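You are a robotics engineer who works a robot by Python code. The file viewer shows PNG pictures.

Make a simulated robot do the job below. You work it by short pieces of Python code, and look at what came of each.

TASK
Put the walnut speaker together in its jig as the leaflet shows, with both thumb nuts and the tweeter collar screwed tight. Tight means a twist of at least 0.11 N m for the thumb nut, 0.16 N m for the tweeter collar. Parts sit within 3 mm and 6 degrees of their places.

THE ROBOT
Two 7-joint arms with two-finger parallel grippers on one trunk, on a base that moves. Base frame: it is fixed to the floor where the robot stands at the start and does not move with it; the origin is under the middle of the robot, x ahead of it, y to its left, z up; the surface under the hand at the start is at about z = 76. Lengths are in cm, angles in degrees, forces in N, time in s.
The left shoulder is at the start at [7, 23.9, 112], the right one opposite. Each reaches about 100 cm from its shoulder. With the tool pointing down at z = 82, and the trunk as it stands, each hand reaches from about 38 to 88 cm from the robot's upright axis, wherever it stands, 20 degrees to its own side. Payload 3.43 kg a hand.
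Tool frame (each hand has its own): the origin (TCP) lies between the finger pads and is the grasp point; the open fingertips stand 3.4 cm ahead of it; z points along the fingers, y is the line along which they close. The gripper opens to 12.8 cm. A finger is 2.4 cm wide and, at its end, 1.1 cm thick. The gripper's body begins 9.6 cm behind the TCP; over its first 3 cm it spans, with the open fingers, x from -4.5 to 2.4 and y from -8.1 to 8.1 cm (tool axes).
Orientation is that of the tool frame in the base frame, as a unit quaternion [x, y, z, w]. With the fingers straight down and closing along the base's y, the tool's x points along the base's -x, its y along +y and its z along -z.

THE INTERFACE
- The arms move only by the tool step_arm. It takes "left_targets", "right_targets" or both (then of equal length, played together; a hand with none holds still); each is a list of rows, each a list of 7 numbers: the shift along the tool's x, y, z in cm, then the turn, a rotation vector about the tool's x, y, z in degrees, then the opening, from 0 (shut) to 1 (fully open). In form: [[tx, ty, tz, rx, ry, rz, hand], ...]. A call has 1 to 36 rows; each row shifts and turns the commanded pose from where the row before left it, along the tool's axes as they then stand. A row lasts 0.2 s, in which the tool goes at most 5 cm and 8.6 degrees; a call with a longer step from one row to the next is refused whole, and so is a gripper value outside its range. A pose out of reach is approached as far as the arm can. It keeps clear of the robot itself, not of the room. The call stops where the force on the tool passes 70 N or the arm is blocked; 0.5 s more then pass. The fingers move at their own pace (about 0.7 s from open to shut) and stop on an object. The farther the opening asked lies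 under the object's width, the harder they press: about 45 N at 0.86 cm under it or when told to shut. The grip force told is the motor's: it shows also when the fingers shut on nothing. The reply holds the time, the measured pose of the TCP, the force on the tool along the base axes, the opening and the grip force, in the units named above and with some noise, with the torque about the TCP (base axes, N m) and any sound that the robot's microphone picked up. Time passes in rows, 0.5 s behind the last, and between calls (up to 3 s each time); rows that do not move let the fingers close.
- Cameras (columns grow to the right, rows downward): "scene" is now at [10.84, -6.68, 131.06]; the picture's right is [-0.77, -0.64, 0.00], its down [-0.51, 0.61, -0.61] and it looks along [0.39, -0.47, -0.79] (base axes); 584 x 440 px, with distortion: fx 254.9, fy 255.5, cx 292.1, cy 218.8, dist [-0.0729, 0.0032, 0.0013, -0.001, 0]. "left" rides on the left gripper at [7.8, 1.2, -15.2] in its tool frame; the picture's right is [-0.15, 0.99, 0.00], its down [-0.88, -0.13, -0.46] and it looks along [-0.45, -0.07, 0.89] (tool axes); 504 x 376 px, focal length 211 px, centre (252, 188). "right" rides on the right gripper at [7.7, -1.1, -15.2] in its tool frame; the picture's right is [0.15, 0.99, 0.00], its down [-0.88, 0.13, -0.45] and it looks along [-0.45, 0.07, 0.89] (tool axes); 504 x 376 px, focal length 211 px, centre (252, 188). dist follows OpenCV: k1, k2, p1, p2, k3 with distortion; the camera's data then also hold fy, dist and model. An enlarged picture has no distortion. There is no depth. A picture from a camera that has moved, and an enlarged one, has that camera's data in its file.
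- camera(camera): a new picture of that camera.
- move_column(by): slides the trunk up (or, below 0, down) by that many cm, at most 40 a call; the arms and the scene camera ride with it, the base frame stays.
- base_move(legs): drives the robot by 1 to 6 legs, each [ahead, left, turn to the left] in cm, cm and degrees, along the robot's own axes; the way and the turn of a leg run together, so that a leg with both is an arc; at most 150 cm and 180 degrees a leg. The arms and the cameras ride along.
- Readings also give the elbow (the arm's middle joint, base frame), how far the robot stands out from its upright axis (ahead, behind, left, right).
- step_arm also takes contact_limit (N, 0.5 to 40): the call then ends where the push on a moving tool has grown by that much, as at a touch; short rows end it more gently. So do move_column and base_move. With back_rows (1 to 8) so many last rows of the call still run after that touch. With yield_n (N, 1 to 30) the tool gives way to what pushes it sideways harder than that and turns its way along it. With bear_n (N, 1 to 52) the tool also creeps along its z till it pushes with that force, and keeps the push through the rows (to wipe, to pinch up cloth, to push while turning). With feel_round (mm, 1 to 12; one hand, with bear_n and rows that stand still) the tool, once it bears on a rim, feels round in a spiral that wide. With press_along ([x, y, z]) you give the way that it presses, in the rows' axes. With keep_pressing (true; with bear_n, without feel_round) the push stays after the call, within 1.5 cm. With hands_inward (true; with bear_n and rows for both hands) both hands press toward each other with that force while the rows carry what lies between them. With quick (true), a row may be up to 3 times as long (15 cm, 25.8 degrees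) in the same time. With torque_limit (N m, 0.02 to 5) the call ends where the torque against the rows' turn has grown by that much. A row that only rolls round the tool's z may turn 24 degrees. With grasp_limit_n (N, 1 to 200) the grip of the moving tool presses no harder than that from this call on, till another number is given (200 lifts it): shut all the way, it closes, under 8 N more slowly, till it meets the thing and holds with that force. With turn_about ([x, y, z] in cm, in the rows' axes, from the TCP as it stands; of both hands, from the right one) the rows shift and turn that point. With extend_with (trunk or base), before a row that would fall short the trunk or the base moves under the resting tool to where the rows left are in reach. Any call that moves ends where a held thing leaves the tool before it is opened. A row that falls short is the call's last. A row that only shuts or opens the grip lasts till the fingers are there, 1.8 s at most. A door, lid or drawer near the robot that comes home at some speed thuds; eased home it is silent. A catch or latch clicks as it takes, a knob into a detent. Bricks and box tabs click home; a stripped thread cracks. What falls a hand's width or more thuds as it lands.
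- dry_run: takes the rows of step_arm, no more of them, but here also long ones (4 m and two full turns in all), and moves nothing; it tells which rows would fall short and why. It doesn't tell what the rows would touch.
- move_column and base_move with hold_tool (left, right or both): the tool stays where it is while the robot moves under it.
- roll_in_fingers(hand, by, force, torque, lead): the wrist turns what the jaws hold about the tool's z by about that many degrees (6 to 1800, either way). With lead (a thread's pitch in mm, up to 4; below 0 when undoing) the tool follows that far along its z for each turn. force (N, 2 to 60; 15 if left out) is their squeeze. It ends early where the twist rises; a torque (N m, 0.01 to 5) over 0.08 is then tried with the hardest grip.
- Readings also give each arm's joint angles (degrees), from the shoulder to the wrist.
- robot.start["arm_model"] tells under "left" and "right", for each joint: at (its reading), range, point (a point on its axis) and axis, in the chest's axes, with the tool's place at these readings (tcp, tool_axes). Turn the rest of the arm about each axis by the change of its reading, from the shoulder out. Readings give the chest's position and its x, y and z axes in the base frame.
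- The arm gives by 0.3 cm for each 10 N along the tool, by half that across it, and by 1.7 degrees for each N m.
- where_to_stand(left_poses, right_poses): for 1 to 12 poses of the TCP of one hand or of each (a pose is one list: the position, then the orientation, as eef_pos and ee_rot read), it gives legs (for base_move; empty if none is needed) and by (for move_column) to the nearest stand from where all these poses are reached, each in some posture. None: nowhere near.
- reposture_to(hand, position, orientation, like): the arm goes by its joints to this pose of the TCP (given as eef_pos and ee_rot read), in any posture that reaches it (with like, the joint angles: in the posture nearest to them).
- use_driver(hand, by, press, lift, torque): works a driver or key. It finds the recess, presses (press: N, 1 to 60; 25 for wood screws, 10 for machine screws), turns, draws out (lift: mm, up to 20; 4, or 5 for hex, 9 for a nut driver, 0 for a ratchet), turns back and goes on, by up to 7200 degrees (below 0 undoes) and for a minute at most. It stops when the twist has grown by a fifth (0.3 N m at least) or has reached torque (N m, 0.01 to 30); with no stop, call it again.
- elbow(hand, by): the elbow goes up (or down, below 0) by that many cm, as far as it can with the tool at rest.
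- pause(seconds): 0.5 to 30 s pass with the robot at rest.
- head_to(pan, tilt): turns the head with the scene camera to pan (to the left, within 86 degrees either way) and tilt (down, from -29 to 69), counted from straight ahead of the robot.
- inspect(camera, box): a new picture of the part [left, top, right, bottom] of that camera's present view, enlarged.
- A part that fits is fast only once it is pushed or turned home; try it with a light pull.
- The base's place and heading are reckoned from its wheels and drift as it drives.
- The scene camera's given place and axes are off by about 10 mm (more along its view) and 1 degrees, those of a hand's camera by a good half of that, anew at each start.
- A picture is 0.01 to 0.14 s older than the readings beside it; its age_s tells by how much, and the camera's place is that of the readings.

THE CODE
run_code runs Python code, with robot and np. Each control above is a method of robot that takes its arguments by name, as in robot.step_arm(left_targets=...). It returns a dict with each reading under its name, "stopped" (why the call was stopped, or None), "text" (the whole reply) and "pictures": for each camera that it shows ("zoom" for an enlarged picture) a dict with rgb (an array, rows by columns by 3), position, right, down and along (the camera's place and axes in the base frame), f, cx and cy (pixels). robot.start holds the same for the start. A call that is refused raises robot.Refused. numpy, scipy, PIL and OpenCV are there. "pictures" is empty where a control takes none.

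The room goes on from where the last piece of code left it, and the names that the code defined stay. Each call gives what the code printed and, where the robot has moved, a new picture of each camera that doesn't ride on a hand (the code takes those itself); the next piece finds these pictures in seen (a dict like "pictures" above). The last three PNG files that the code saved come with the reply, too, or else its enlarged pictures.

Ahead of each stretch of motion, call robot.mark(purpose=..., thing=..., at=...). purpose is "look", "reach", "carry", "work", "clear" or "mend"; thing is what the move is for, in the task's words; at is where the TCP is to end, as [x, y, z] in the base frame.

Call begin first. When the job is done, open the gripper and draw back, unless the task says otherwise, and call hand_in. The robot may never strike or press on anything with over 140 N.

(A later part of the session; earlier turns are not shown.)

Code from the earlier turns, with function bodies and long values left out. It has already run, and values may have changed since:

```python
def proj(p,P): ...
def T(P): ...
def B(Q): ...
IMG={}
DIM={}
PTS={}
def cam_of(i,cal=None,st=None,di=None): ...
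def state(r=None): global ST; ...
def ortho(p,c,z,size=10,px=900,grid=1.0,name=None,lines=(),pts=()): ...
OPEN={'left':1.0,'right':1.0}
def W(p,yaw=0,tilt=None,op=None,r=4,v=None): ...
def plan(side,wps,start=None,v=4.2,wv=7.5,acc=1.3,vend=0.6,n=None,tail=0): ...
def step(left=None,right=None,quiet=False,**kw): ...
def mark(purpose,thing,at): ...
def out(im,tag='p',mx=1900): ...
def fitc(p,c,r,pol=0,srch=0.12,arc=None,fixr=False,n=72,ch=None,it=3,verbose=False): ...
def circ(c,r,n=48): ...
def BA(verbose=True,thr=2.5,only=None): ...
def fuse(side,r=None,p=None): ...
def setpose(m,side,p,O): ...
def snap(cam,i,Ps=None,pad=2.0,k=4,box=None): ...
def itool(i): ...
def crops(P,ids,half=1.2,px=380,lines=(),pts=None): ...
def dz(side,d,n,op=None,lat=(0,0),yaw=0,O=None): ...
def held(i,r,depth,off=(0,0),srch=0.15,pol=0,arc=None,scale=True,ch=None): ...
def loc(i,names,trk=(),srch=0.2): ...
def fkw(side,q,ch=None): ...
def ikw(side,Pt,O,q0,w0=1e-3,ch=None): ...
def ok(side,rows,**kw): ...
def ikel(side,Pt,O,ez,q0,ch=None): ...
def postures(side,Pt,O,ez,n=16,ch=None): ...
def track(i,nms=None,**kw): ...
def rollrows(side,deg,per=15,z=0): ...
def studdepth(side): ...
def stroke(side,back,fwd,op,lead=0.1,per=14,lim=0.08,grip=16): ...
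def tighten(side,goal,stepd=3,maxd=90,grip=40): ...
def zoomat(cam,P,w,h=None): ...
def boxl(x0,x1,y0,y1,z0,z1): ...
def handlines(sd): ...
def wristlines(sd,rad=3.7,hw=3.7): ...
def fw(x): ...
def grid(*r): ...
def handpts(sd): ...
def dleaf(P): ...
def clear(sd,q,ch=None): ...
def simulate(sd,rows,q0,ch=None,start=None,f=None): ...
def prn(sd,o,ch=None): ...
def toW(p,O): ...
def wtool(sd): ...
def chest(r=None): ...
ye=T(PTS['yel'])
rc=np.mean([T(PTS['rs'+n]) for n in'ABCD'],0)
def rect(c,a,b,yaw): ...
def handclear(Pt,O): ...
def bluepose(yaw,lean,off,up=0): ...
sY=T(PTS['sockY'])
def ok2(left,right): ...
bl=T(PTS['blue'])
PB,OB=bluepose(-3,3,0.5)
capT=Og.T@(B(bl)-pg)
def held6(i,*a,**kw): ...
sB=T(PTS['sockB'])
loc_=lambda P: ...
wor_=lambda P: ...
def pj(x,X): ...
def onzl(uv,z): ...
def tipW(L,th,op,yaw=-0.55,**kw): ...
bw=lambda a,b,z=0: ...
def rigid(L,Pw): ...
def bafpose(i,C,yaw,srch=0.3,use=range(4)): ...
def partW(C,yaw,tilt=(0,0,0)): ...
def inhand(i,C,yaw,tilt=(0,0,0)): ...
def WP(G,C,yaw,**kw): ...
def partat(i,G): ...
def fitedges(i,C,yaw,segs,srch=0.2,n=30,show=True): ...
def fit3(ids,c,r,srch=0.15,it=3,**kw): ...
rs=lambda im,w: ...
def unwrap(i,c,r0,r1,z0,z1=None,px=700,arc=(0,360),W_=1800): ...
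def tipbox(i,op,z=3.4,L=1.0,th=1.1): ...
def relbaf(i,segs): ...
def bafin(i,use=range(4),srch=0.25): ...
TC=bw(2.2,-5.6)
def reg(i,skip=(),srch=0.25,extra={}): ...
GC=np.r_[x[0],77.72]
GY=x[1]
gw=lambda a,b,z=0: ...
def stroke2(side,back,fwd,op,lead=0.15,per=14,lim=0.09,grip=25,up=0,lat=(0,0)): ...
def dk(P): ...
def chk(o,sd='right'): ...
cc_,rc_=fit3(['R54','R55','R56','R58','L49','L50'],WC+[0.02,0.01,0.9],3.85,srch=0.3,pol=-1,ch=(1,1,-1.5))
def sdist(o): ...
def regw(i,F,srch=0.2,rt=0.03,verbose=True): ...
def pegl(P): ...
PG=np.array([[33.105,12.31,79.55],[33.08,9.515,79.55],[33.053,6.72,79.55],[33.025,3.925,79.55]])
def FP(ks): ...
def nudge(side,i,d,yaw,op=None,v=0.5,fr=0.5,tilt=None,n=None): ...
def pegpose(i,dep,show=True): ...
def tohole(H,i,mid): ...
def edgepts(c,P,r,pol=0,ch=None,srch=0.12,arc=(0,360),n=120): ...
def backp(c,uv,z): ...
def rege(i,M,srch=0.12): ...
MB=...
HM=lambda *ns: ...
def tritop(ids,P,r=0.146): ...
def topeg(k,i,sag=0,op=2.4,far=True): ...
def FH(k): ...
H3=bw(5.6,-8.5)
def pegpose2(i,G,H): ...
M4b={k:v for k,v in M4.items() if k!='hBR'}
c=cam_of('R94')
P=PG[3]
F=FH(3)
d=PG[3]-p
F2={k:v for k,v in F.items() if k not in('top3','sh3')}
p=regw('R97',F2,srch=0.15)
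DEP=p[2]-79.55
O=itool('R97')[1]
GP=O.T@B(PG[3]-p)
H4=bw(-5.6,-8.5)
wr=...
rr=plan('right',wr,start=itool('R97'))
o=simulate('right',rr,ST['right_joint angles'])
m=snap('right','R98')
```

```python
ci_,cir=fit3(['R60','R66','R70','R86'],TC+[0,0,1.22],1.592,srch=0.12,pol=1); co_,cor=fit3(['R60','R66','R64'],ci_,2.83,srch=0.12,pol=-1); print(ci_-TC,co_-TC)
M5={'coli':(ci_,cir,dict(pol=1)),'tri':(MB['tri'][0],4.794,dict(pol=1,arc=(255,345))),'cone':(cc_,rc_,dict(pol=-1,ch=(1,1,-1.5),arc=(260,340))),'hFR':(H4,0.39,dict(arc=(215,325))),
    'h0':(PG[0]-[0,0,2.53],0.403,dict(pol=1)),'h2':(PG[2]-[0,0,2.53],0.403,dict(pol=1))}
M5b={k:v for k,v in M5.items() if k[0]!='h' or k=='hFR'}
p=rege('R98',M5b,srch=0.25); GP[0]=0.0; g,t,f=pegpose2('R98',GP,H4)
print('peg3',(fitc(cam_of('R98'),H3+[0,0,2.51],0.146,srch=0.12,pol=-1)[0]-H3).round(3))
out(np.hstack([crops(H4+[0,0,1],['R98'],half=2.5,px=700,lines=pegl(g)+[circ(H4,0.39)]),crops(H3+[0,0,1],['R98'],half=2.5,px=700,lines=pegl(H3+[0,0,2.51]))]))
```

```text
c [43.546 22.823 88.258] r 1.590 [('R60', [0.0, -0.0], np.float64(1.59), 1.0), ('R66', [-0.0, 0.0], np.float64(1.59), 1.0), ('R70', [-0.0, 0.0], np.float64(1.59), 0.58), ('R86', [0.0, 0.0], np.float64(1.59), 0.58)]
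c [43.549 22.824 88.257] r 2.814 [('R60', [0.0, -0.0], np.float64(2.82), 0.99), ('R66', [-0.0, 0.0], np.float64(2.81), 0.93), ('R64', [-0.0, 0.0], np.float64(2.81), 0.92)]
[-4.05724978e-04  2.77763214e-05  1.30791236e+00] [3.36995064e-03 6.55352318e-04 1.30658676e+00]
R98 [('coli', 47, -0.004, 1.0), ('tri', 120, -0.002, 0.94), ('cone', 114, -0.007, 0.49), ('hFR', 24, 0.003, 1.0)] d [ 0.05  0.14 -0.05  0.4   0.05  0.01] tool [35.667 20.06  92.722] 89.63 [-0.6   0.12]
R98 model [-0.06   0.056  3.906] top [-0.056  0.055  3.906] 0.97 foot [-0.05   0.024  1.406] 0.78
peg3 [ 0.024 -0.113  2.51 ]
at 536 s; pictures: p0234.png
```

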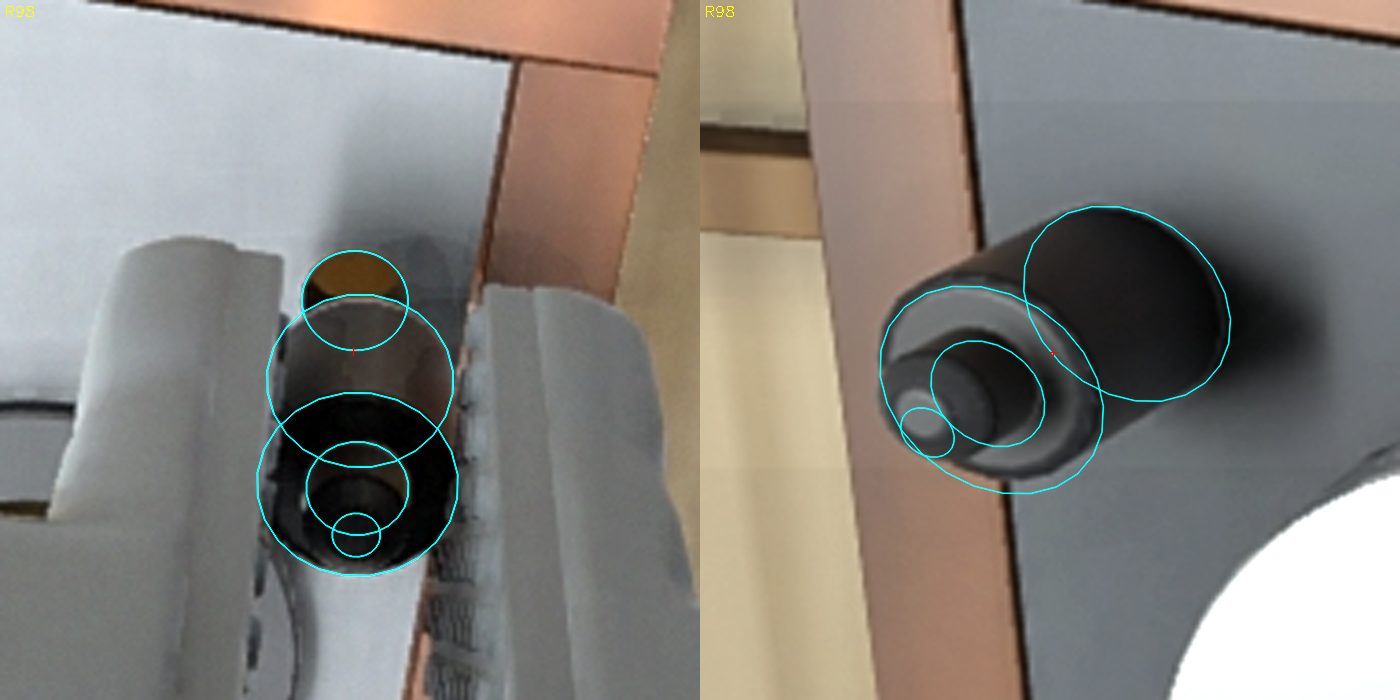

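```python
r=step(right=dz('right',0.38,3,op=0,lat=(0.05,-0.035)),contact_limit=3)
M5c={'coli':M5['coli'],'colo':(co_,cor,dict(pol=-1,arc=(-20,200))),'tri':M5['tri'],'hFR':(H4,0.39,dict(arc=(228,312)))}
m=snap('right','R99'); p=rege('R99',M5c,srch=0.2); g,t,f=pegpose2('R99',GP,H4)
print('peg3',(fitc(cam_of('R99'),H3+[0,-0.08,2.51],0.146,srch=0.12,pol=-1)[0]-H3).round(3))
out(np.hstack([crops(H4+[0,0,1],['R99'],half=2.5,px=700,lines=pegl(g)+[circ(H4,0.39)]),crops(H3+[0,0,1],['R99'],half=2.5,px=700,lines=pegl(H3+[0,0,2.51]))]))
```

```text
t 536.4 stopped: None ["right joints allow a turn about the tool's z of: [160.0, -240.0]"] chest z 135.93
  right [36.15 20.09 92.23] yaw 89.38 tilt [-0.19  0.15] eef [36.11 20.05 92.31] F [-0.5  0.4  0.3] M [-0.01 -0.04  0.02] op 1.15 g 28.4 q [62, 20, -106, 137, 54, -93, 29] elb [ 50. -11. 116.]
R99 [('coli', 47, -0.003, 1.0), ('colo', 84, -0.0, 0.85), ('tri', 120, -0.001, 0.93), ('hFR', 24, 0.004, 1.0)] d [ 0.06  0.13 -0.11  0.35 -0.06 -0.07] tool [35.786 20.063 92.376] 89.57 [-0.51  0.08]
R99 model [0.06  0.062 3.559] top [0.06  0.063 3.559] 0.99 foot [0.022 0.046 1.059] 0.79
peg3 [ 0.023 -0.114  2.51 ]
at 536 s; pictures: scene, p0235.png
```

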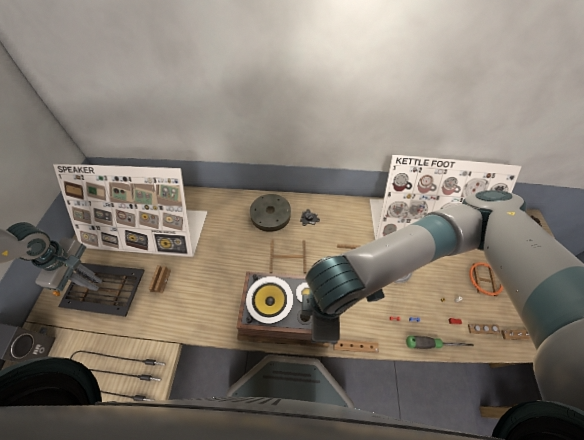

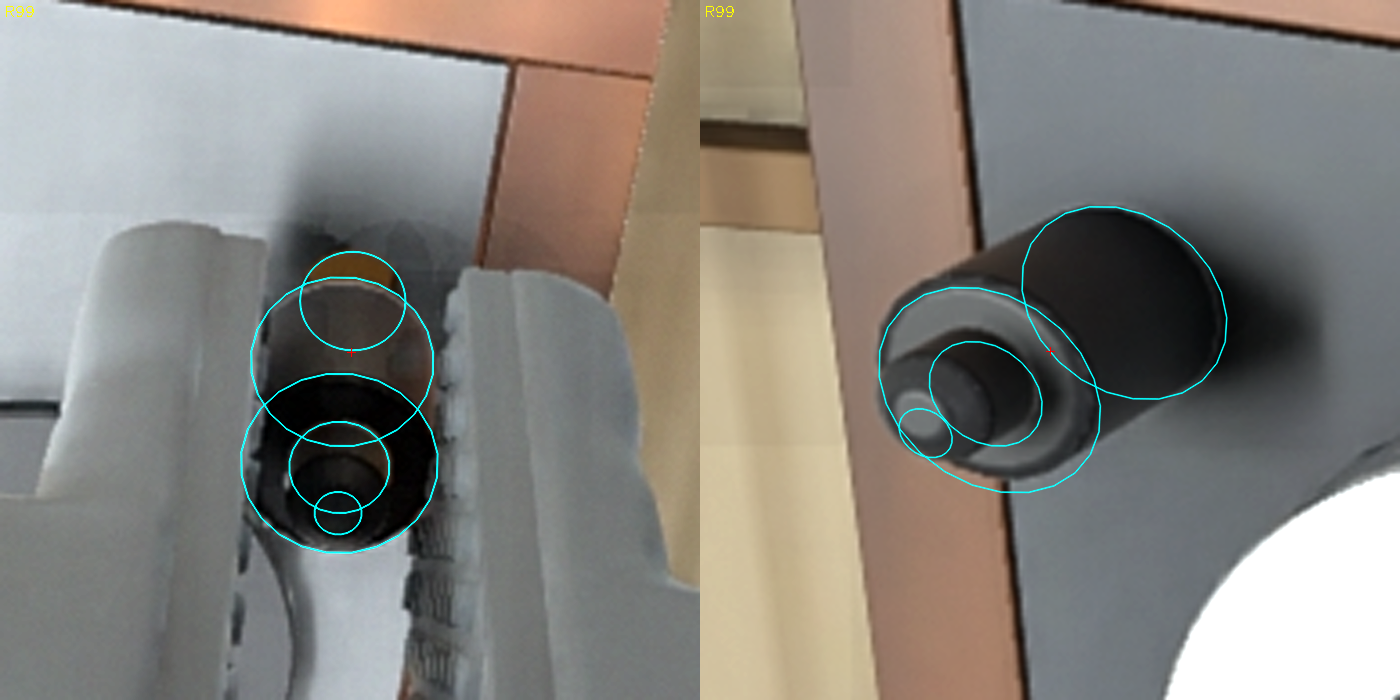

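```python
r=step(right=dz('right',0.06,1,op=0,lat=(-0.035,-0.055))+dz('right',0.64,4,op=0)+dz('right',0.9,10,op=0),contact_limit=16)
M5d={k:v for k,v in M5c.items() if k!='hFR'}
m=snap('right','R100'); p=rege('R100',M5d,srch=0.2); g,t,f=pegpose2('R100',GP,H4)
out(np.hstack([crops(H4+[0,0,1],['R100'],half=2.5,px=700,lines=pegl(g)+[circ(H4,0.39)]),crops(H3+[0,0,1],['R100'],half=2.5,px=700,lines=pegl(H3+[0,0,2.51]))]))
```

```text
t 539.6 stopped: None ["right joints allow a turn about the tool's z of: [160.0, -230.0]", 'heard: snap'] chest z 135.97
  right [36.07 19.97 91.23] yaw 89.62 tilt [-0.2   0.27] eef [36.07 19.91 91.12] F [-0.9 -0.4 10.8] M [0.01 0.06 0.01] op 1.15 g 28.0 q [61, 20, -107, 136, 53, -92, 28] elb [ 49. -11. 115.]
R100 [('coli', 47, -0.002, 1.0), ('colo', 84, -0.001, 0.82), ('tri', 109, -0.001, 0.92)] d [ 0.09  0.04  0.03  0.14 -0.24 -0.  ] tool [35.754 19.983 91.143] 89.74 [-0.36  0.  ]
R100 model [ 0.031 -0.012  2.326] top [ 0.044 -0.039  2.326] 0.99 foot [ 0.017 -0.011 -0.174] 0.82
at 540 s; pictures: scene, p0236.png
```

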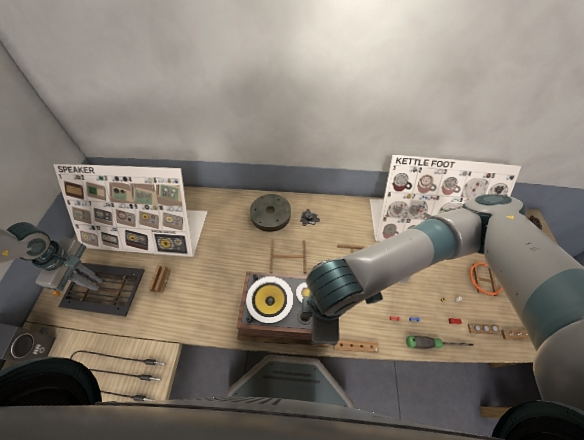

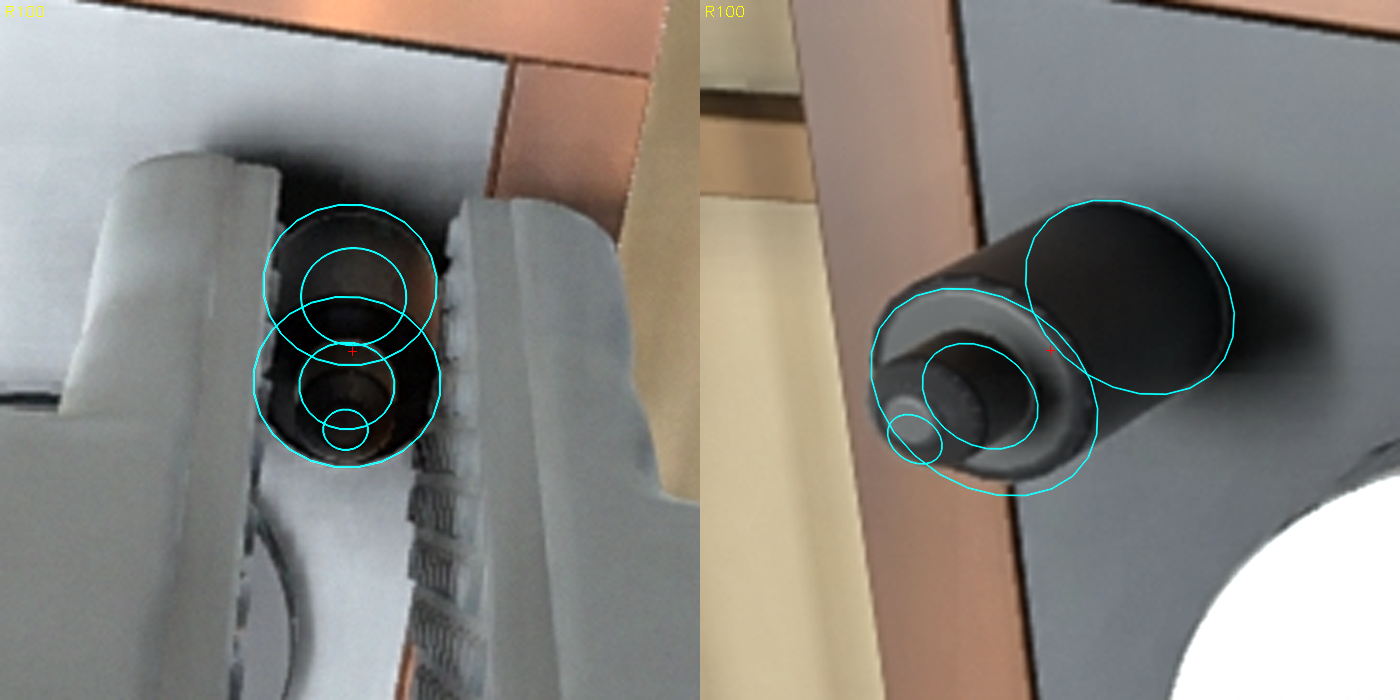

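```python
GH=[(-5.6,-8.5),(5.6,-8.5),(5.6,8.5),(-5.6,8.5)]
MG={'g%d'%k:(gw(*GH[k]),0.41,{}) for k in(0,1,3)}
m=snap('left','L52'); print(T(itool('L52')[0])); p=regw('L52',MG,srch=0.33,rt=0.04,verbose=2); p=regw('L52',MG,srch=0.15); print(GC-p,GY)
L=[np.array([gw(a,-10.5),gw(a,10.5)]) for a in(-0.15,0.15,2.05,-2.05)]
out(crops(gw(0,-3),['L52'],half=8,px=1100,lines=L+tipbox('L52',1.09)))
```

```text
[43.63607816 86.89496814 83.50404853]
g0 [-0.057  0.033  0.   ] 0.428 1.0
g1 [-0.046  0.031  0.   ] 0.411 0.89
g3 [-0.038  0.033  0.   ] 0.413 0.97
L52 ['g0', 'g1', 'g3'] res px 0.2 d [-0.05 -0.05 -0.01 -0.06  0.01 -0.03] tool [43.682 86.857 83.497] 89.18 [ 0.12 -0.03]
L52 ['g0', 'g1', 'g3'] res px 0.1 d [-0.05 -0.04 -0.01 -0.05  0.01 -0.03] tool [43.681 86.857 83.497] 89.18 [ 0.11 -0.03]
[-3.27796982e-02  2.29096944e-03 -5.77736733e+00] -0.8540422898421551
at 540 s; pictures: p0237.png
```

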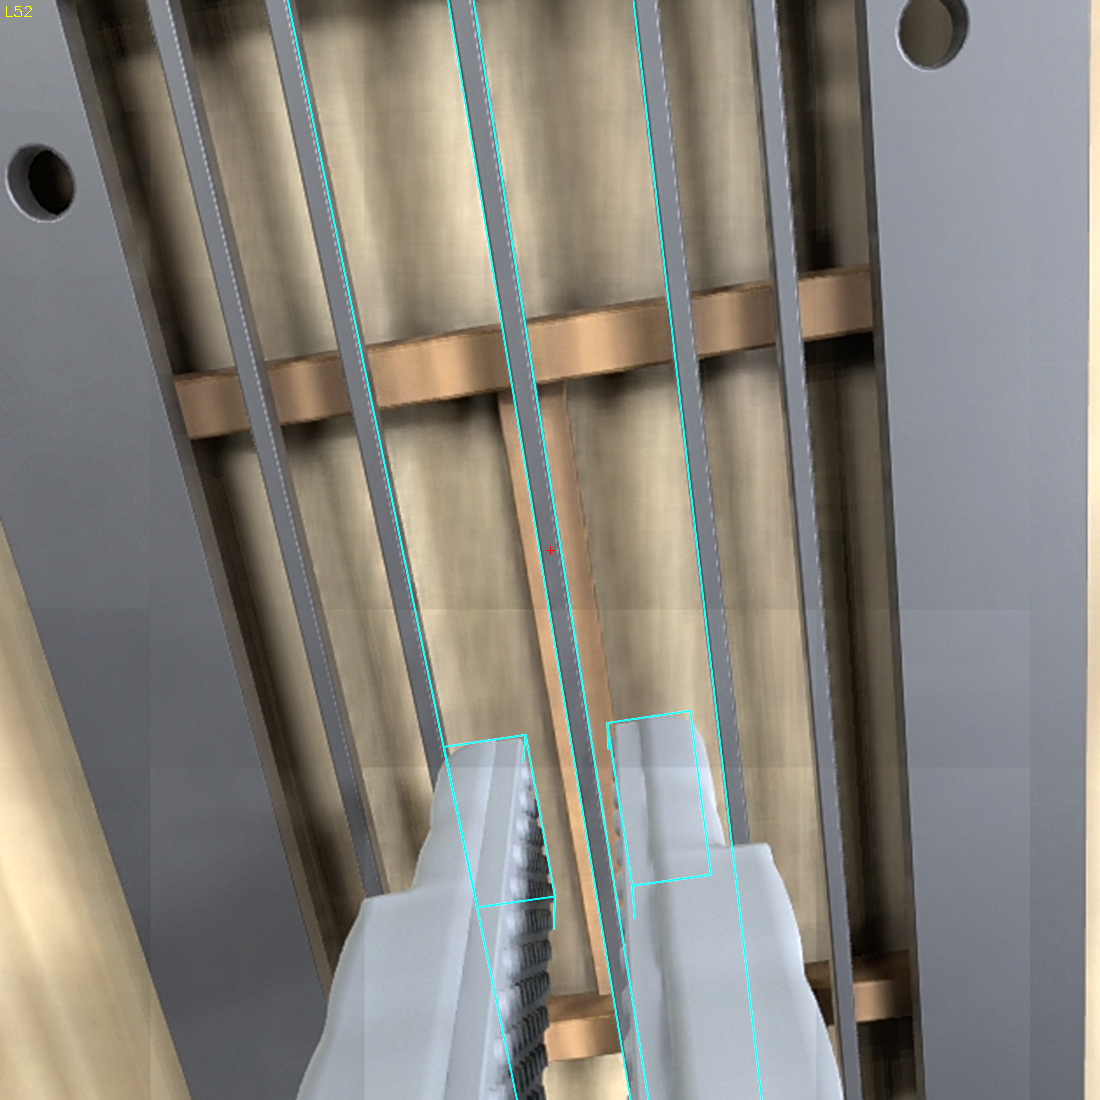

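```python
mark('clear','grille peg',[47,-1,96])
r=step(right=dz('right',-0.36,1,op=0)+[[0]*7,[0,0,0,0,0,0,2.2/12.8]],grasp_limit_n=35)
m=snap('right','R101')
p=T(wtool('right')[0])
rr=plan('right',[W(p+[0,0,2.9],89.6,r=1.2),W([41,13,95.2],90,r=4),W([47,-1,96],90)],start=wtool('right'))
o=simulate('right',rr,ST['right_joint angles']); print([x[0].round(1).tolist() for x in o]); print(sdist(o))
rl=nudge('left','L52',[-0.03,0,-3.08],89.15,op=1.0,v=0.7); print(len(rr),len(rl))
ok2(rl,rr); mark('reach','grille',GC+[0,0,2.68])
r=step(left=rl,right=rr)
m=snap('left','L53'); p=regw('L53',MG,srch=0.3,rt=0.04); p=regw('L53',MG,srch=0.15); print(GC-p)
out(crops(gw(0,-3),['L53'],half=8,px=1000,lines=L+tipbox('L53',1.0)))
```

```text
t 540.5 stopped: None ["right joints allow a turn about the tool's z of: [160.0, -240.0]"] chest z 135.99
  right [36.01 19.92 91.13] yaw 89.58 tilt [-0.22  0.31] eef [36.1  19.87 91.07] F [-0.5 -0.5  0.9] M [-0.    0.01 -0.01] op 2.14 g 0.1 q [61, 20, -107, 136, 53, -92, 28] elb [ 49. -11. 115.]
[[35.6, 20.0, 92.5], [36.2, 19.2, 94.3], [38.2, 16.5, 94.7], [40.3, 13.4, 95.2], [42.1, 10.0, 95.5], [43.5, 6.6, 95.7], [44.8, 3.7, 95.9], [45.7, 1.4, 96.0], [46.4, -0.1, 96.1], [46.7, -0.9, 96.2]]
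[32.9, 32.1, 32.0, 32.2, 32.5, 33.1, 33.8, 34.6, 35.2, 35.6]
10 5
t 543.0 stopped: None ["left joints allow a turn about the tool's z of: [100.0, -240.0]", "right joints allow a turn about the tool's z of: [190.0, -170.0]"] chest z 136.06
  left [44.23 86.88 80.32] yaw 89.07 tilt [0.11 0.06] eef [44.2  86.88 80.54] F [0. 0. 0.] M [-0.01  0.02  0.03] op 1.09 g 0.0 q [57, 82, -108, 95, -103, 40, -70] elb [ 23.  91. 131.]
  right [47.2  -1.04 96.08] yaw 89.49 tilt [ 0.34 -0.2 ] eef [47.24 -1.   95.86] F [ 0.9  0.4 -1.4] M [-0.02  0.   -0.01] op 2.14 g 0.0 q [75, 56, -105, 134, 65, -77, -9] elb [ 39. -33. 128.]
L53 ['g0', 'g1', 'g3'] res px 0.2 d [-0.03 -0.08 -0.1  -0.05 -0.01  0.01] tool [43.729 86.823 80.491] 89.19 [0.1  0.02]
L53 ['g0', 'g1', 'g3'] res px 0.2 d [-0.03 -0.08 -0.1  -0.05 -0.01  0.01] tool [43.729 86.822 80.492] 89.19 [0.1  0.02]
[-0.08060427  0.03756085 -2.77241202]
at 543 s; pictures: scene, p0238.png
```

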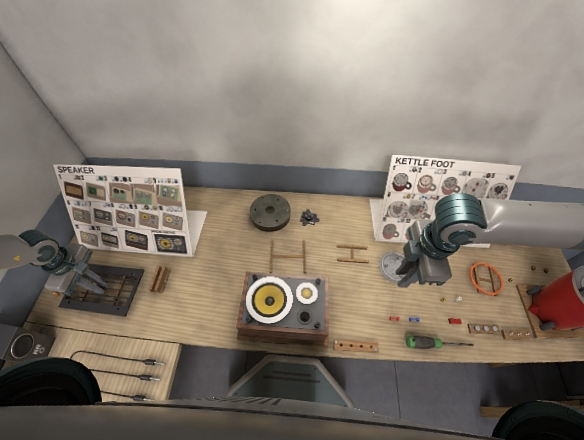

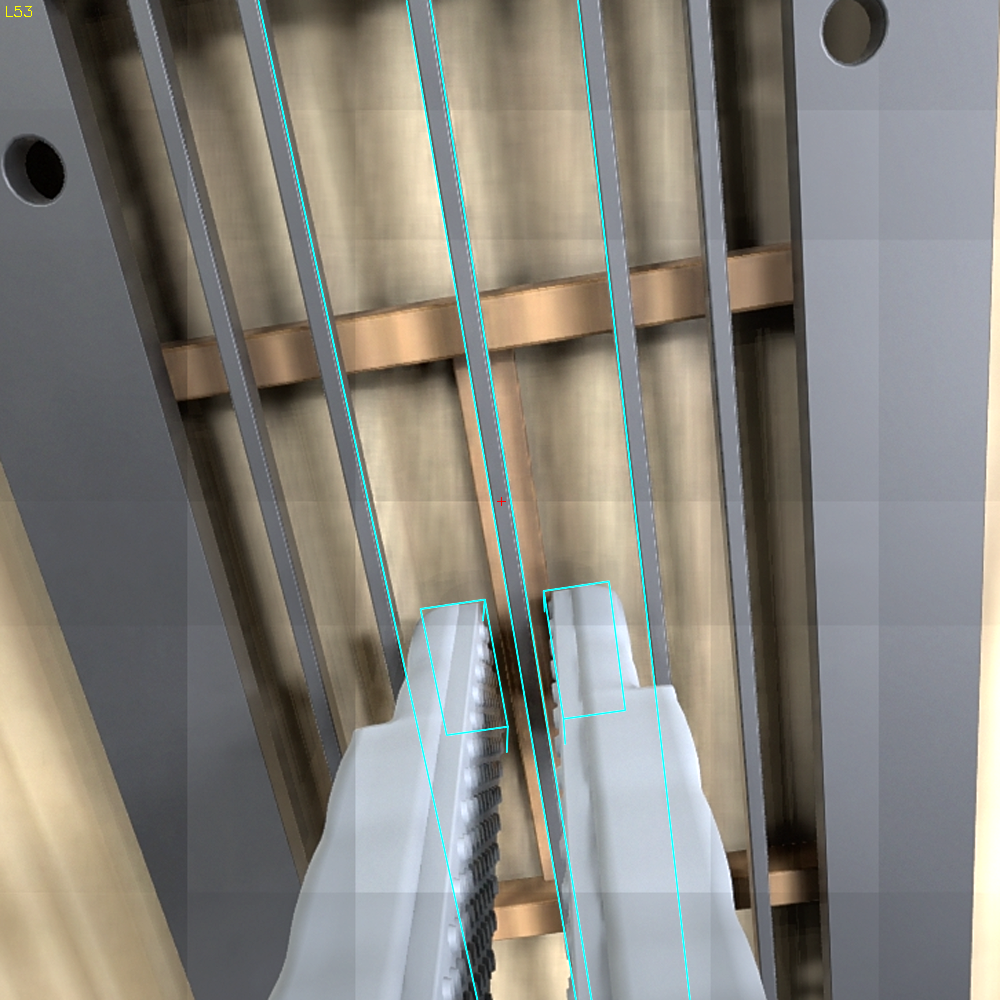

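```python
c0=np.array([38.3,33,79]); vis=[]
for i in IMG:
    if i[0]=='S': continue
    c=cam_of(i); uv=proj(c,B([c0+[0,3,0],c0-[0,3,0]])); h,w=c['rgb'].shape[:2]
    if ((uv[:,0]>0)&(uv[:,0]<w)&(uv[:,1]>0)&(uv[:,1]<min(h,1000))).all(): vis.append((i,T(c['position']).round(0).tolist()))
print(vis)
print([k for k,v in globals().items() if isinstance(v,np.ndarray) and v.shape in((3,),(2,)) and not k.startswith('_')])
```

```text
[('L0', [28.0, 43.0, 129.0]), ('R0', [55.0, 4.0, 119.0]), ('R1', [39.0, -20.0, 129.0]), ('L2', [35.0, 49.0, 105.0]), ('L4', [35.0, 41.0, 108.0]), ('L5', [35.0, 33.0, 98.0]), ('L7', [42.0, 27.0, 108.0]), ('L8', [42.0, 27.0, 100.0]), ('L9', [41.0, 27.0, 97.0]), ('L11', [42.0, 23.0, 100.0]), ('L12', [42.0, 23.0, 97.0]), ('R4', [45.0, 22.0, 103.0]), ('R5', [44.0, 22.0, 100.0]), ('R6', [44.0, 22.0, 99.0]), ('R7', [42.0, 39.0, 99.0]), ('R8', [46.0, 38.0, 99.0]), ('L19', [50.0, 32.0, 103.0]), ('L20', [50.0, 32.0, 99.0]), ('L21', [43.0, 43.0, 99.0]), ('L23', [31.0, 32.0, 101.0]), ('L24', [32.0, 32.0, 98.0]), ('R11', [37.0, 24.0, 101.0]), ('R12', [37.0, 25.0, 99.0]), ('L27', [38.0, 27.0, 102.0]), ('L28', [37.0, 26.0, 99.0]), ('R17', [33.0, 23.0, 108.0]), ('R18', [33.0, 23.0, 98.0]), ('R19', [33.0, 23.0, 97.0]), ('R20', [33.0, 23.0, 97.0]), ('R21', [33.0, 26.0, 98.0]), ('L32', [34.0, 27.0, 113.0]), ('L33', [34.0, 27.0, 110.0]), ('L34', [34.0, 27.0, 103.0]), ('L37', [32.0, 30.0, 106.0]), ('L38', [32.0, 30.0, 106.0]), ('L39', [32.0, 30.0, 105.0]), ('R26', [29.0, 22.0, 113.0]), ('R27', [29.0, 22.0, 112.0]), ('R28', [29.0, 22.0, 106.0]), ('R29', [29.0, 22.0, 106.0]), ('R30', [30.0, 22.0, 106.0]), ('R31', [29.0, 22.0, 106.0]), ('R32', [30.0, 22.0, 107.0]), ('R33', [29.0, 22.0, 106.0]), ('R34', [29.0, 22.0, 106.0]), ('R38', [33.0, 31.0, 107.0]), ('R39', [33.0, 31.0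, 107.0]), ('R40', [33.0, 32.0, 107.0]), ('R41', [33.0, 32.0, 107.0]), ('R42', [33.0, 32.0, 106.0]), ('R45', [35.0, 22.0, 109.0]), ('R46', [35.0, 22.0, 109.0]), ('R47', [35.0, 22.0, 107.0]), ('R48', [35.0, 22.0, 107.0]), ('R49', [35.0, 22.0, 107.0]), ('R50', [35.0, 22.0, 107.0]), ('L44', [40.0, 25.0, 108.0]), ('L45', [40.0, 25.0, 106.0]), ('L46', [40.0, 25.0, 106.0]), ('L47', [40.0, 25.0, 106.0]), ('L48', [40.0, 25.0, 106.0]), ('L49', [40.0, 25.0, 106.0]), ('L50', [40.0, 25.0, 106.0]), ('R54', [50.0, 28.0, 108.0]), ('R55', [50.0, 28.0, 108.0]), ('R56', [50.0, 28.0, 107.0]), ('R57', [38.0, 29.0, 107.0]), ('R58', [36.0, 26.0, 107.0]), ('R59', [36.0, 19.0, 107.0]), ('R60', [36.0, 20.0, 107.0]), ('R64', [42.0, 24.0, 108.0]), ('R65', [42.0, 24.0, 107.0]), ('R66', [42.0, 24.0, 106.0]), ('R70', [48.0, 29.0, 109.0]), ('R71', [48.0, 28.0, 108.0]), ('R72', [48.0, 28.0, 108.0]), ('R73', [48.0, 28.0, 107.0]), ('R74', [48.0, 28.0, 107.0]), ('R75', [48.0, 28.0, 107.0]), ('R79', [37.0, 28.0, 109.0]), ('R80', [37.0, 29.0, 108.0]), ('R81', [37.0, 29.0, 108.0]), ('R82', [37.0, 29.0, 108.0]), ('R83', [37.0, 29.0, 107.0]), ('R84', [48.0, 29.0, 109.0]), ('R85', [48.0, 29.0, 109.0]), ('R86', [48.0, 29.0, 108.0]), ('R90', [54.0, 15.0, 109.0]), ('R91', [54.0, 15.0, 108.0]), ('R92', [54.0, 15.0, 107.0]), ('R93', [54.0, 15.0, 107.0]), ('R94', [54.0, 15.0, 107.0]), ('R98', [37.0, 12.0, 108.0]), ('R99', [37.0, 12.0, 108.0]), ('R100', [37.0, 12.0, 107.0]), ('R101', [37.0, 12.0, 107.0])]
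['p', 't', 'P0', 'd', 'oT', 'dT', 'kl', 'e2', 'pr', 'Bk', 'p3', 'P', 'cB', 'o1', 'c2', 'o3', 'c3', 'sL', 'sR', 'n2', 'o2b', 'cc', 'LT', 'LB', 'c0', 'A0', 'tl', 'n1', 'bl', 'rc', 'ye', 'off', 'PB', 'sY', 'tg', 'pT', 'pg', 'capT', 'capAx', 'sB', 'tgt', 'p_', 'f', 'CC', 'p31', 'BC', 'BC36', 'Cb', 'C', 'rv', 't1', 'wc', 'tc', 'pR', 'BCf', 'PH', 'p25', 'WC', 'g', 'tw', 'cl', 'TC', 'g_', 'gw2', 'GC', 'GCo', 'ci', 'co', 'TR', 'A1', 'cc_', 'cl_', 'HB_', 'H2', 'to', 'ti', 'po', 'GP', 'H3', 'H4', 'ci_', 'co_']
at 543 s; pictures: none, as the robot has not moved
```

```python
print(sY,sB,PB,rc,capT)
out(np.vstack([crops([38.6,32.5,79.5],['R17','R18','R21'],half=6,px=630),crops([38.6,32.5,79.5],['L32','L34','L28'],half=6,px=630)]))
```

```text
[38.80122289 32.90921588 78.37595022] [38.82662959 35.30688013 78.37347101] [83.48965273 67.98422803 81.23703897] [61.83005049 44.84400763 77.69820261] [-0.43813254 -0.07056055  2.43794424]
at 543 s; pictures: p0239.png
```

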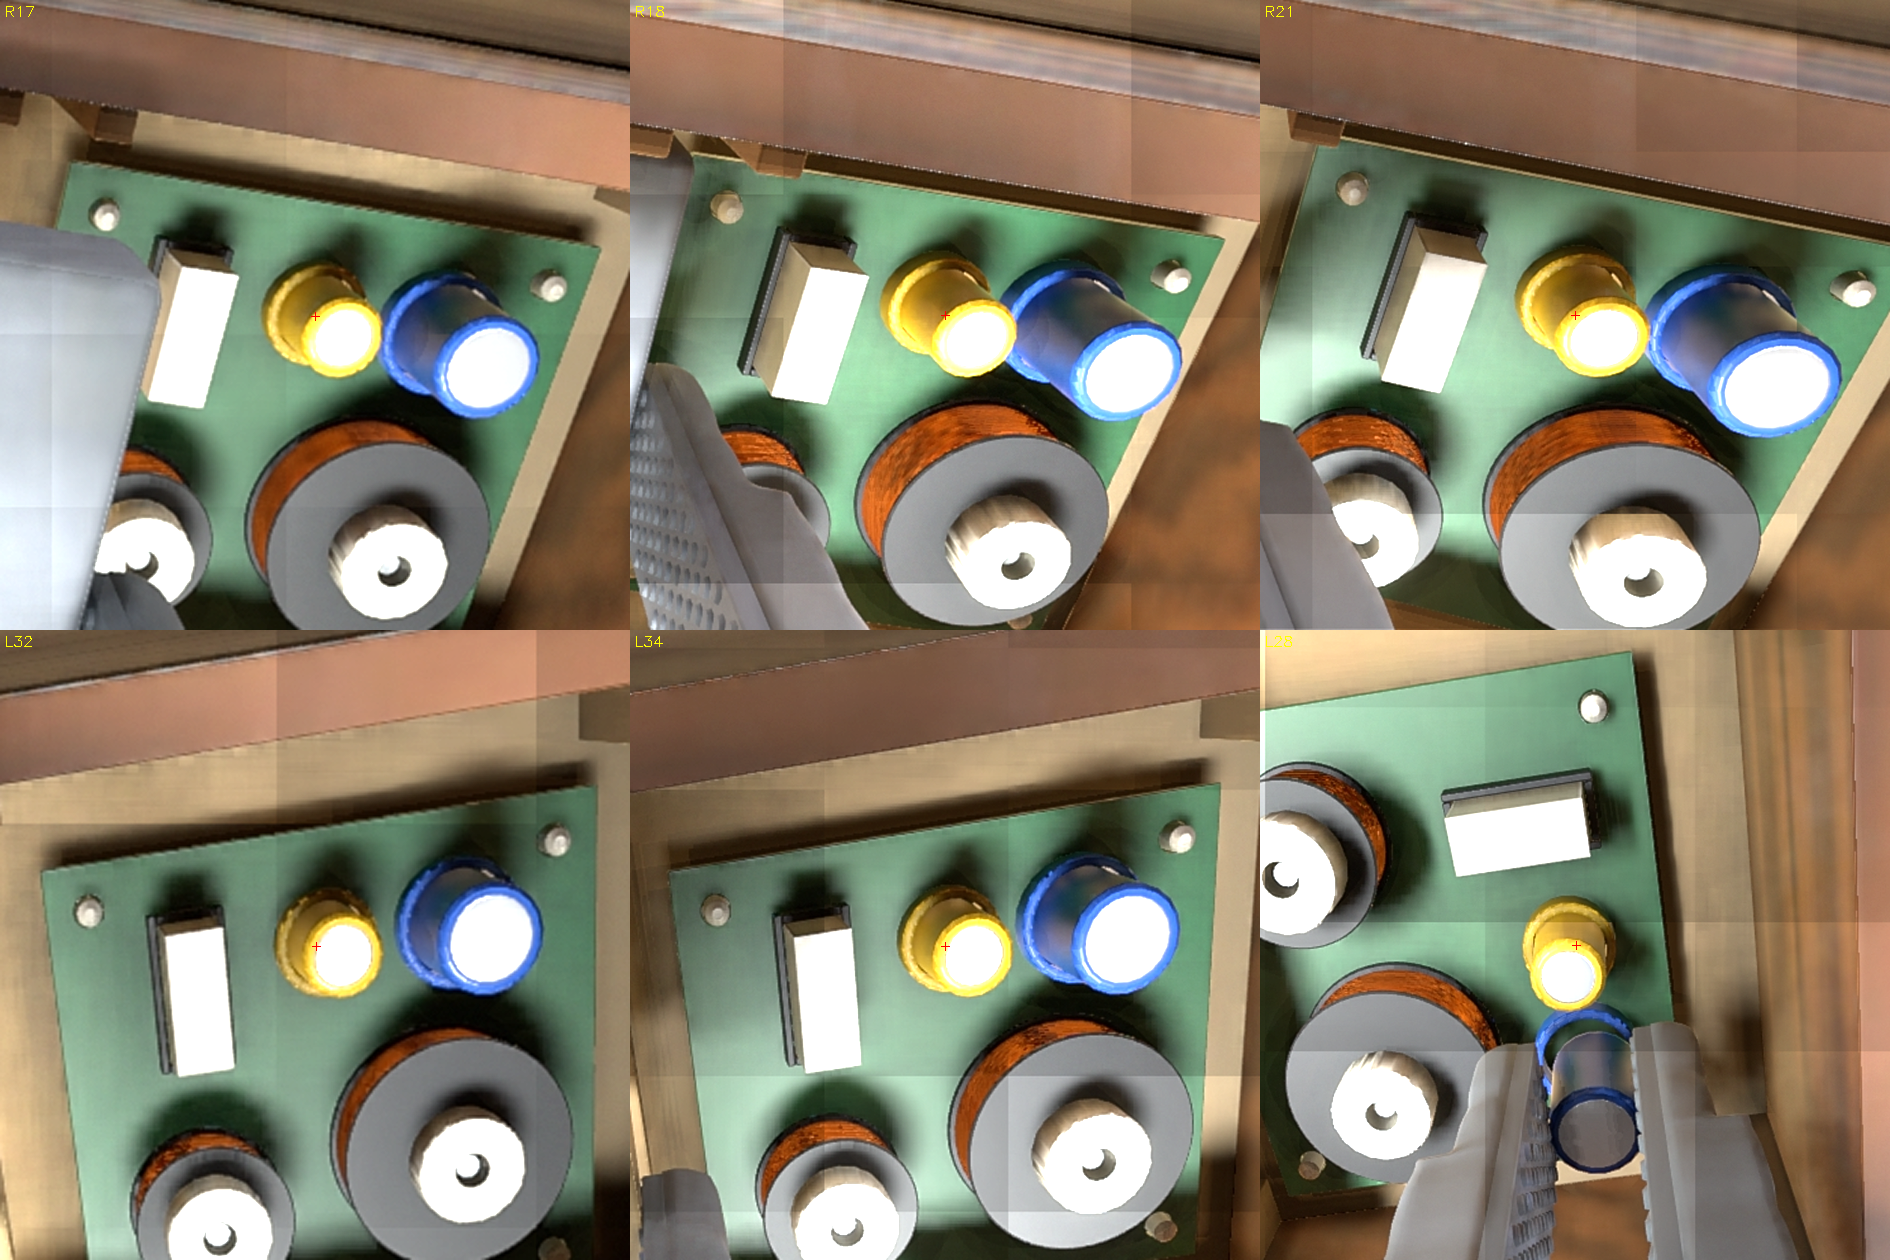

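```python
print(ye,bl,rc,{k:T(v).round(2).tolist() for k,v in PTS.items()})
ids=['R17','R18','R21','L32','L34']
yt,yr=fit3(ids,[38.8,32.9,80.2],0.52,srch=0.25,pol=-1,ch=(0,0,1))
bt,br=fit3(ids,[38.83,35.3,80.8],0.7,srch=0.3,pol=-1,ch=(1,0,0))
out(np.vstack([crops(yt,ids[:3],half=3,px=500,lines=[circ(yt,yr),circ(bt,br)]),crops(bt,ids[2:],half=3,px=500,lines=[circ(yt,yr),circ(bt,br)])]))
```

```text
[ 65.28387403 -50.57681035  78.21629062] [84.16598159 67.94878313 78.71786653] [61.83005049 44.84400763 77.69820261] {'cBL': [49.04, 39.87, 86.85], 'cBR': [48.78, 17.02, 86.91], 'cFR': [33.89, 17.06, 86.86], 'cFL': [34.09, 40.02, 86.88], 'bhBL': [64.64, 37.75, 77.94], 'bhBR': [65.76, 20.79, 77.9], 'bhFR': [54.6, 20.09, 77.89], 'conn': [75.8, 22.29, 77.94], 'k1': [71.95, 33.72, 79.07], 'k2': [76.82, 30.27, 79.08], 'k3': [81.32, 34.22, 79.06], 'k4': [70.79, 39.61, 79.08], 'k5': [76.29, 42.07, 79.06], 'k6': [81.76, 40.04, 79.12], 'coilS': [34.43, 65.84, 77.77], 'coilB': [36.8, 59.12, 77.75], 'pFL': [37.37, 52.78, 76.24], 'pBL': [44.94, 52.65, 76.26], 'gh': [38.01, 78.5, 77.75], 'jsR': [41.33, 16.28, 77.31], 'ps1': [33.82, 13.71, 77.09], 'ps2': [32.32, 2.52, 77.08], 'kb1': [58.13, -3.84, 76.81], 'kb2': [61.18, -8.28, 76.88], 'bs': [48.28, 67.4, 76.53], 'bBR': [66.63, 18.92, 77.87], 'bBL': [65.26, 39.77, 77.9], 'leafR': [57.12, 60.75, 76.46], 'leafB': [76.3, 60.64, 76.22], 'pcFL': [36.6, 53.52, 76.17], 'pcBL': [45.75, 53.43, 76.2], 'nut2': [47.46, -5.28, 76.93], 'yel': [65.34, -50.63, 78.18], 'blue': [84.19, 67.95, 78.71], 'leafT': [72.26, 60.61, 102.38], 'kleafB': [67.44, -1.21, 76.42], 'wh': [47.41, -24.98, 78.49], 'br1': [59.76, -57.7, 76.76], 'br2': [58.96, -62.72, 76.71], 'fs1': [39.64, -27.27, 76.79], 'fs2': [38.15, -35.54, 76.98], 'fs3': [38.06, -37.73, 77.06], 'fs4': [36.57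, -45.99, 77.3], 'tubeT': [41.84, 1.23, 83.08], 'padA': [73.78, -62.07, 78.31], 'bhFL': [53.47, 36.95, 77.92], 'nut1': [80.37, 72.84, 76.94], 'ciFL': [35.06, 39.03, 86.92], 'pinFR': [37.65, 28.73, 78.24], 'pinBR': [45.21, 28.69, 78.21], 'jsL': [41.53, 40.74, 77.47], 'stR': [42.86, 45.91, 78.67], 'stL': [42.32, 50.5, 78.72], 'railBR': [47.67, 25.39, 85.18], 'railBL': [47.69, 26.95, 85.18], 'brT': [41.9, 69.64, 85.45], 'pFR': [37.23, 44.4, 76.19], 'pBR': [44.82, 44.28, 76.17], 'ciBR': [47.82, 18.0, 86.87], 'ciBL': [48.06, 38.87, 86.86], 'ciFR': [34.85, 18.09, 86.85], 'soFR': [37.67, 28.76, 77.52], 'soBR': [45.26, 28.7, 77.51], 'soBL': [45.33, 37.09, 77.53], 'soFL': [37.76, 37.14, 77.53], 'sR': [43.26, 30.27, 80.29], 'sockB': [38.83, 35.3, 78.37], 'sockY': [38.8, 32.9, 78.38], 'sL': [42.71, 34.87, 80.24], 'bdFR': [36.85, 27.95, 77.72], 'railFR': [35.23, 25.57, 85.26], 'railFL': [35.25, 27.13, 85.27], 'dome': [48.69, 11.31, 78.61], 'colT': [39.59, 8.81, 77.1], 'nutR': [43.27, 30.26, 80.61], 'rsA': [60.95, 43.87, 77.73], 'rsB': [60.49, 44.78, 77.87], 'rsC': [62.7, 45.81, 77.69], 'rsD': [63.19, 44.92, 77.54], 'kleafR': [67.08, -43.16, 76.48], 'nutL': [42.72, 34.86, 80.61], 'brT2': [41.92, 68.7, 85.45], 'brU': [54.7, 69.52, 85.46], 'brU2': [54.51, 68.54, 85.52], 'yelT': [38.8, 32.91, 80.03], 'bluT': [38.84, 35.32, 80.61], 'nutL2': [42.66, 34.85, 80.56], 'nutR2': [43.21, 30.23, 80.63], 'yelT2': [38.74, 32.88, 79.98], 'bluT2': [38.76, 35.27, 80.58], 'hFL': [35.85, 36.97, 86.98], 'hFR': [35.7, 20.01, 86.96], 'hBR': [46.9, 19.9, 86.94], 'hBL': [47.05, 36.89, 86.95]}
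c [38.737 32.845 80.119] r 0.481 [('R17', [0.04, 0.03], np.float64(0.48), 0.99), ('R18', [0.03, 0.01], np.float64(0.48), 1.0), ('R21', [-0.05, -0.03], np.float64(0.48), 1.0), ('L32', [-0.01, 0.0], np.float64(0.48), 0.94), ('L34', [-0.02, -0.01], np.float64(0.48), 1.0)]
c [38.76  35.24  80.712] r 0.688 [('R17', [0.06, 0.04], np.float64(0.69), 1.0), ('R18', [0.04, 0.01], np.float64(0.69), 1.0), ('R21', [-0.05, -0.03], np.float64(0.69), 1.0), ('L32', [-0.02, -0.0], np.float64(0.69), 1.0), ('L34', [-0.03, -0.01], np.float64(0.69), 1.0)]
at 543 s; pictures: p0240.png
```

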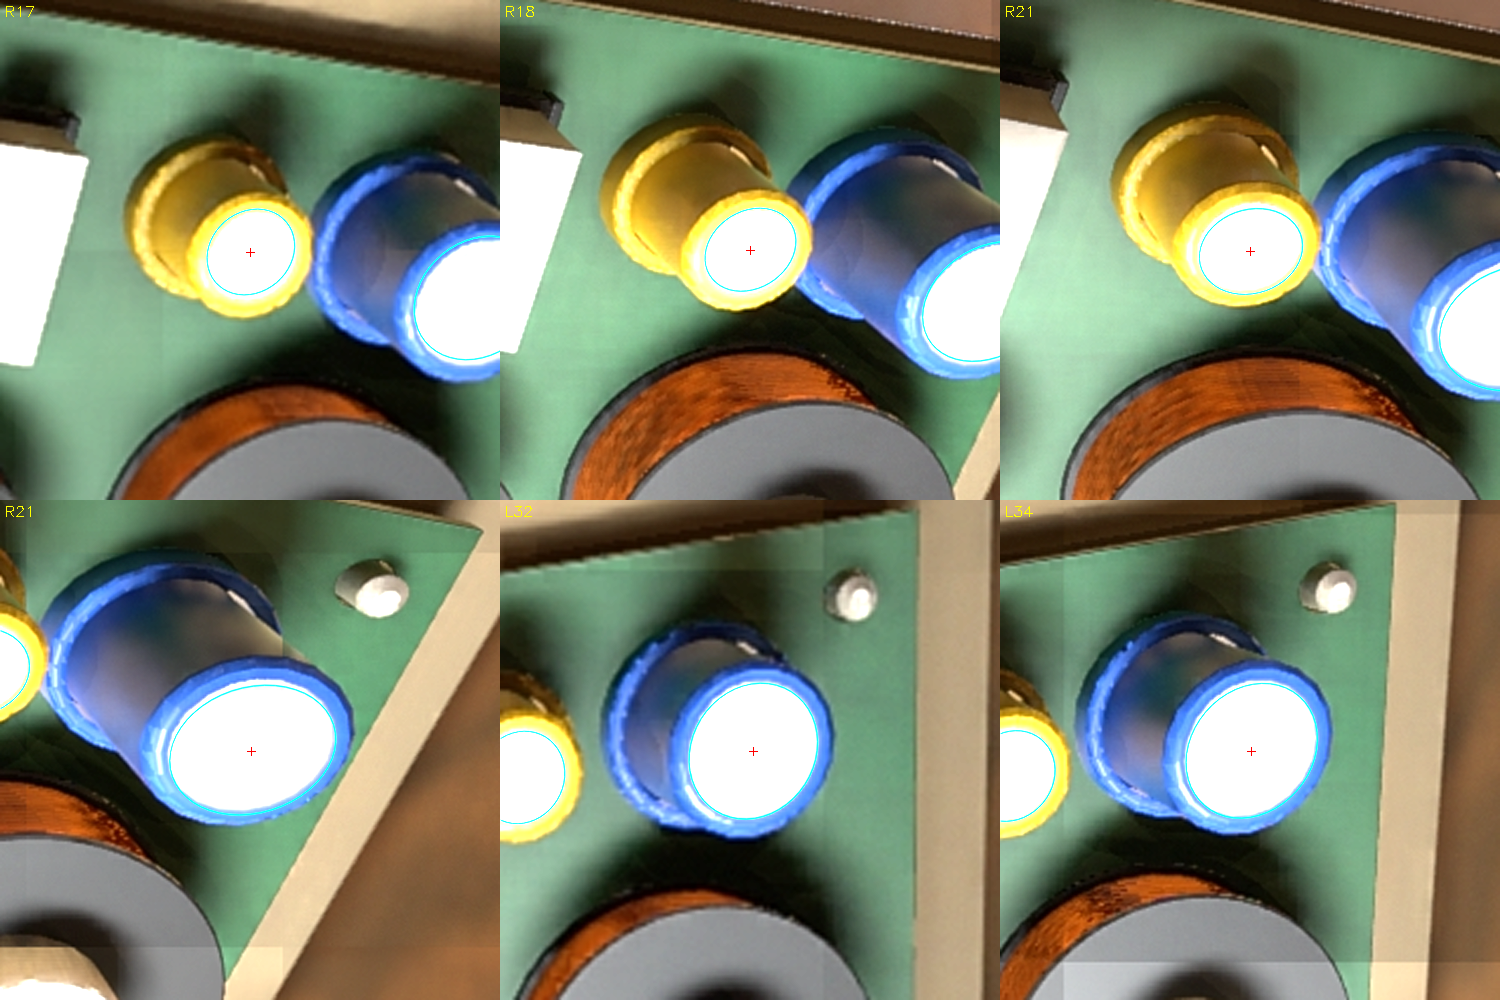

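```python
ims=[ortho(cam_of(i),(39.6,30.4),79.55,size=5,px=460,grid=0.5) for i in('R18','R21','L32','L28')]
out(np.hstack(ims))
r=step(left=dz('left',0.07,1,lat=(-0.07,0.02))+[[0]*7],grasp_limit_n=45)
m=snap('left','L54'); p=regw('L54',MG,srch=0.25,rt=0.04); p=regw('L54',MG,srch=0.15); print(GC-p); out(m)
```

```text
t 543.6 stopped: None ["left joints allow a turn about the tool's z of: [100.0, -240.0]"] chest z 136.06
  left [44.21 86.92 80.35] yaw 88.97 tilt [0.02 0.03] eef [44.19 86.94 80.51] F [-0.4 -1.  -0.1] M [ 0.03 -0.03 -0.01] op 0.23 g 44.9 q [57, 82, -108, 95, -103, 40, -70] elb [ 23.  91. 131.]
L54 ['g0', 'g1', 'g3'] res px 0.2 d [ 0.01 -0.12 -0.08 -0.08  0.01  0.02] tool [43.667 86.871 80.458] 89.14 [0.09 0.02]
L54 ['g0', 'g1', 'g3'] res px 0.2 d [ 0.01 -0.12 -0.08 -0.08  0.01  0.02] tool [43.666 86.871 80.458] 89.14 [0.09 0.02]
[-0.01747928 -0.01118586 -2.73780363]
at 544 s; pictures: scene, p0241.png, p0242.png
```

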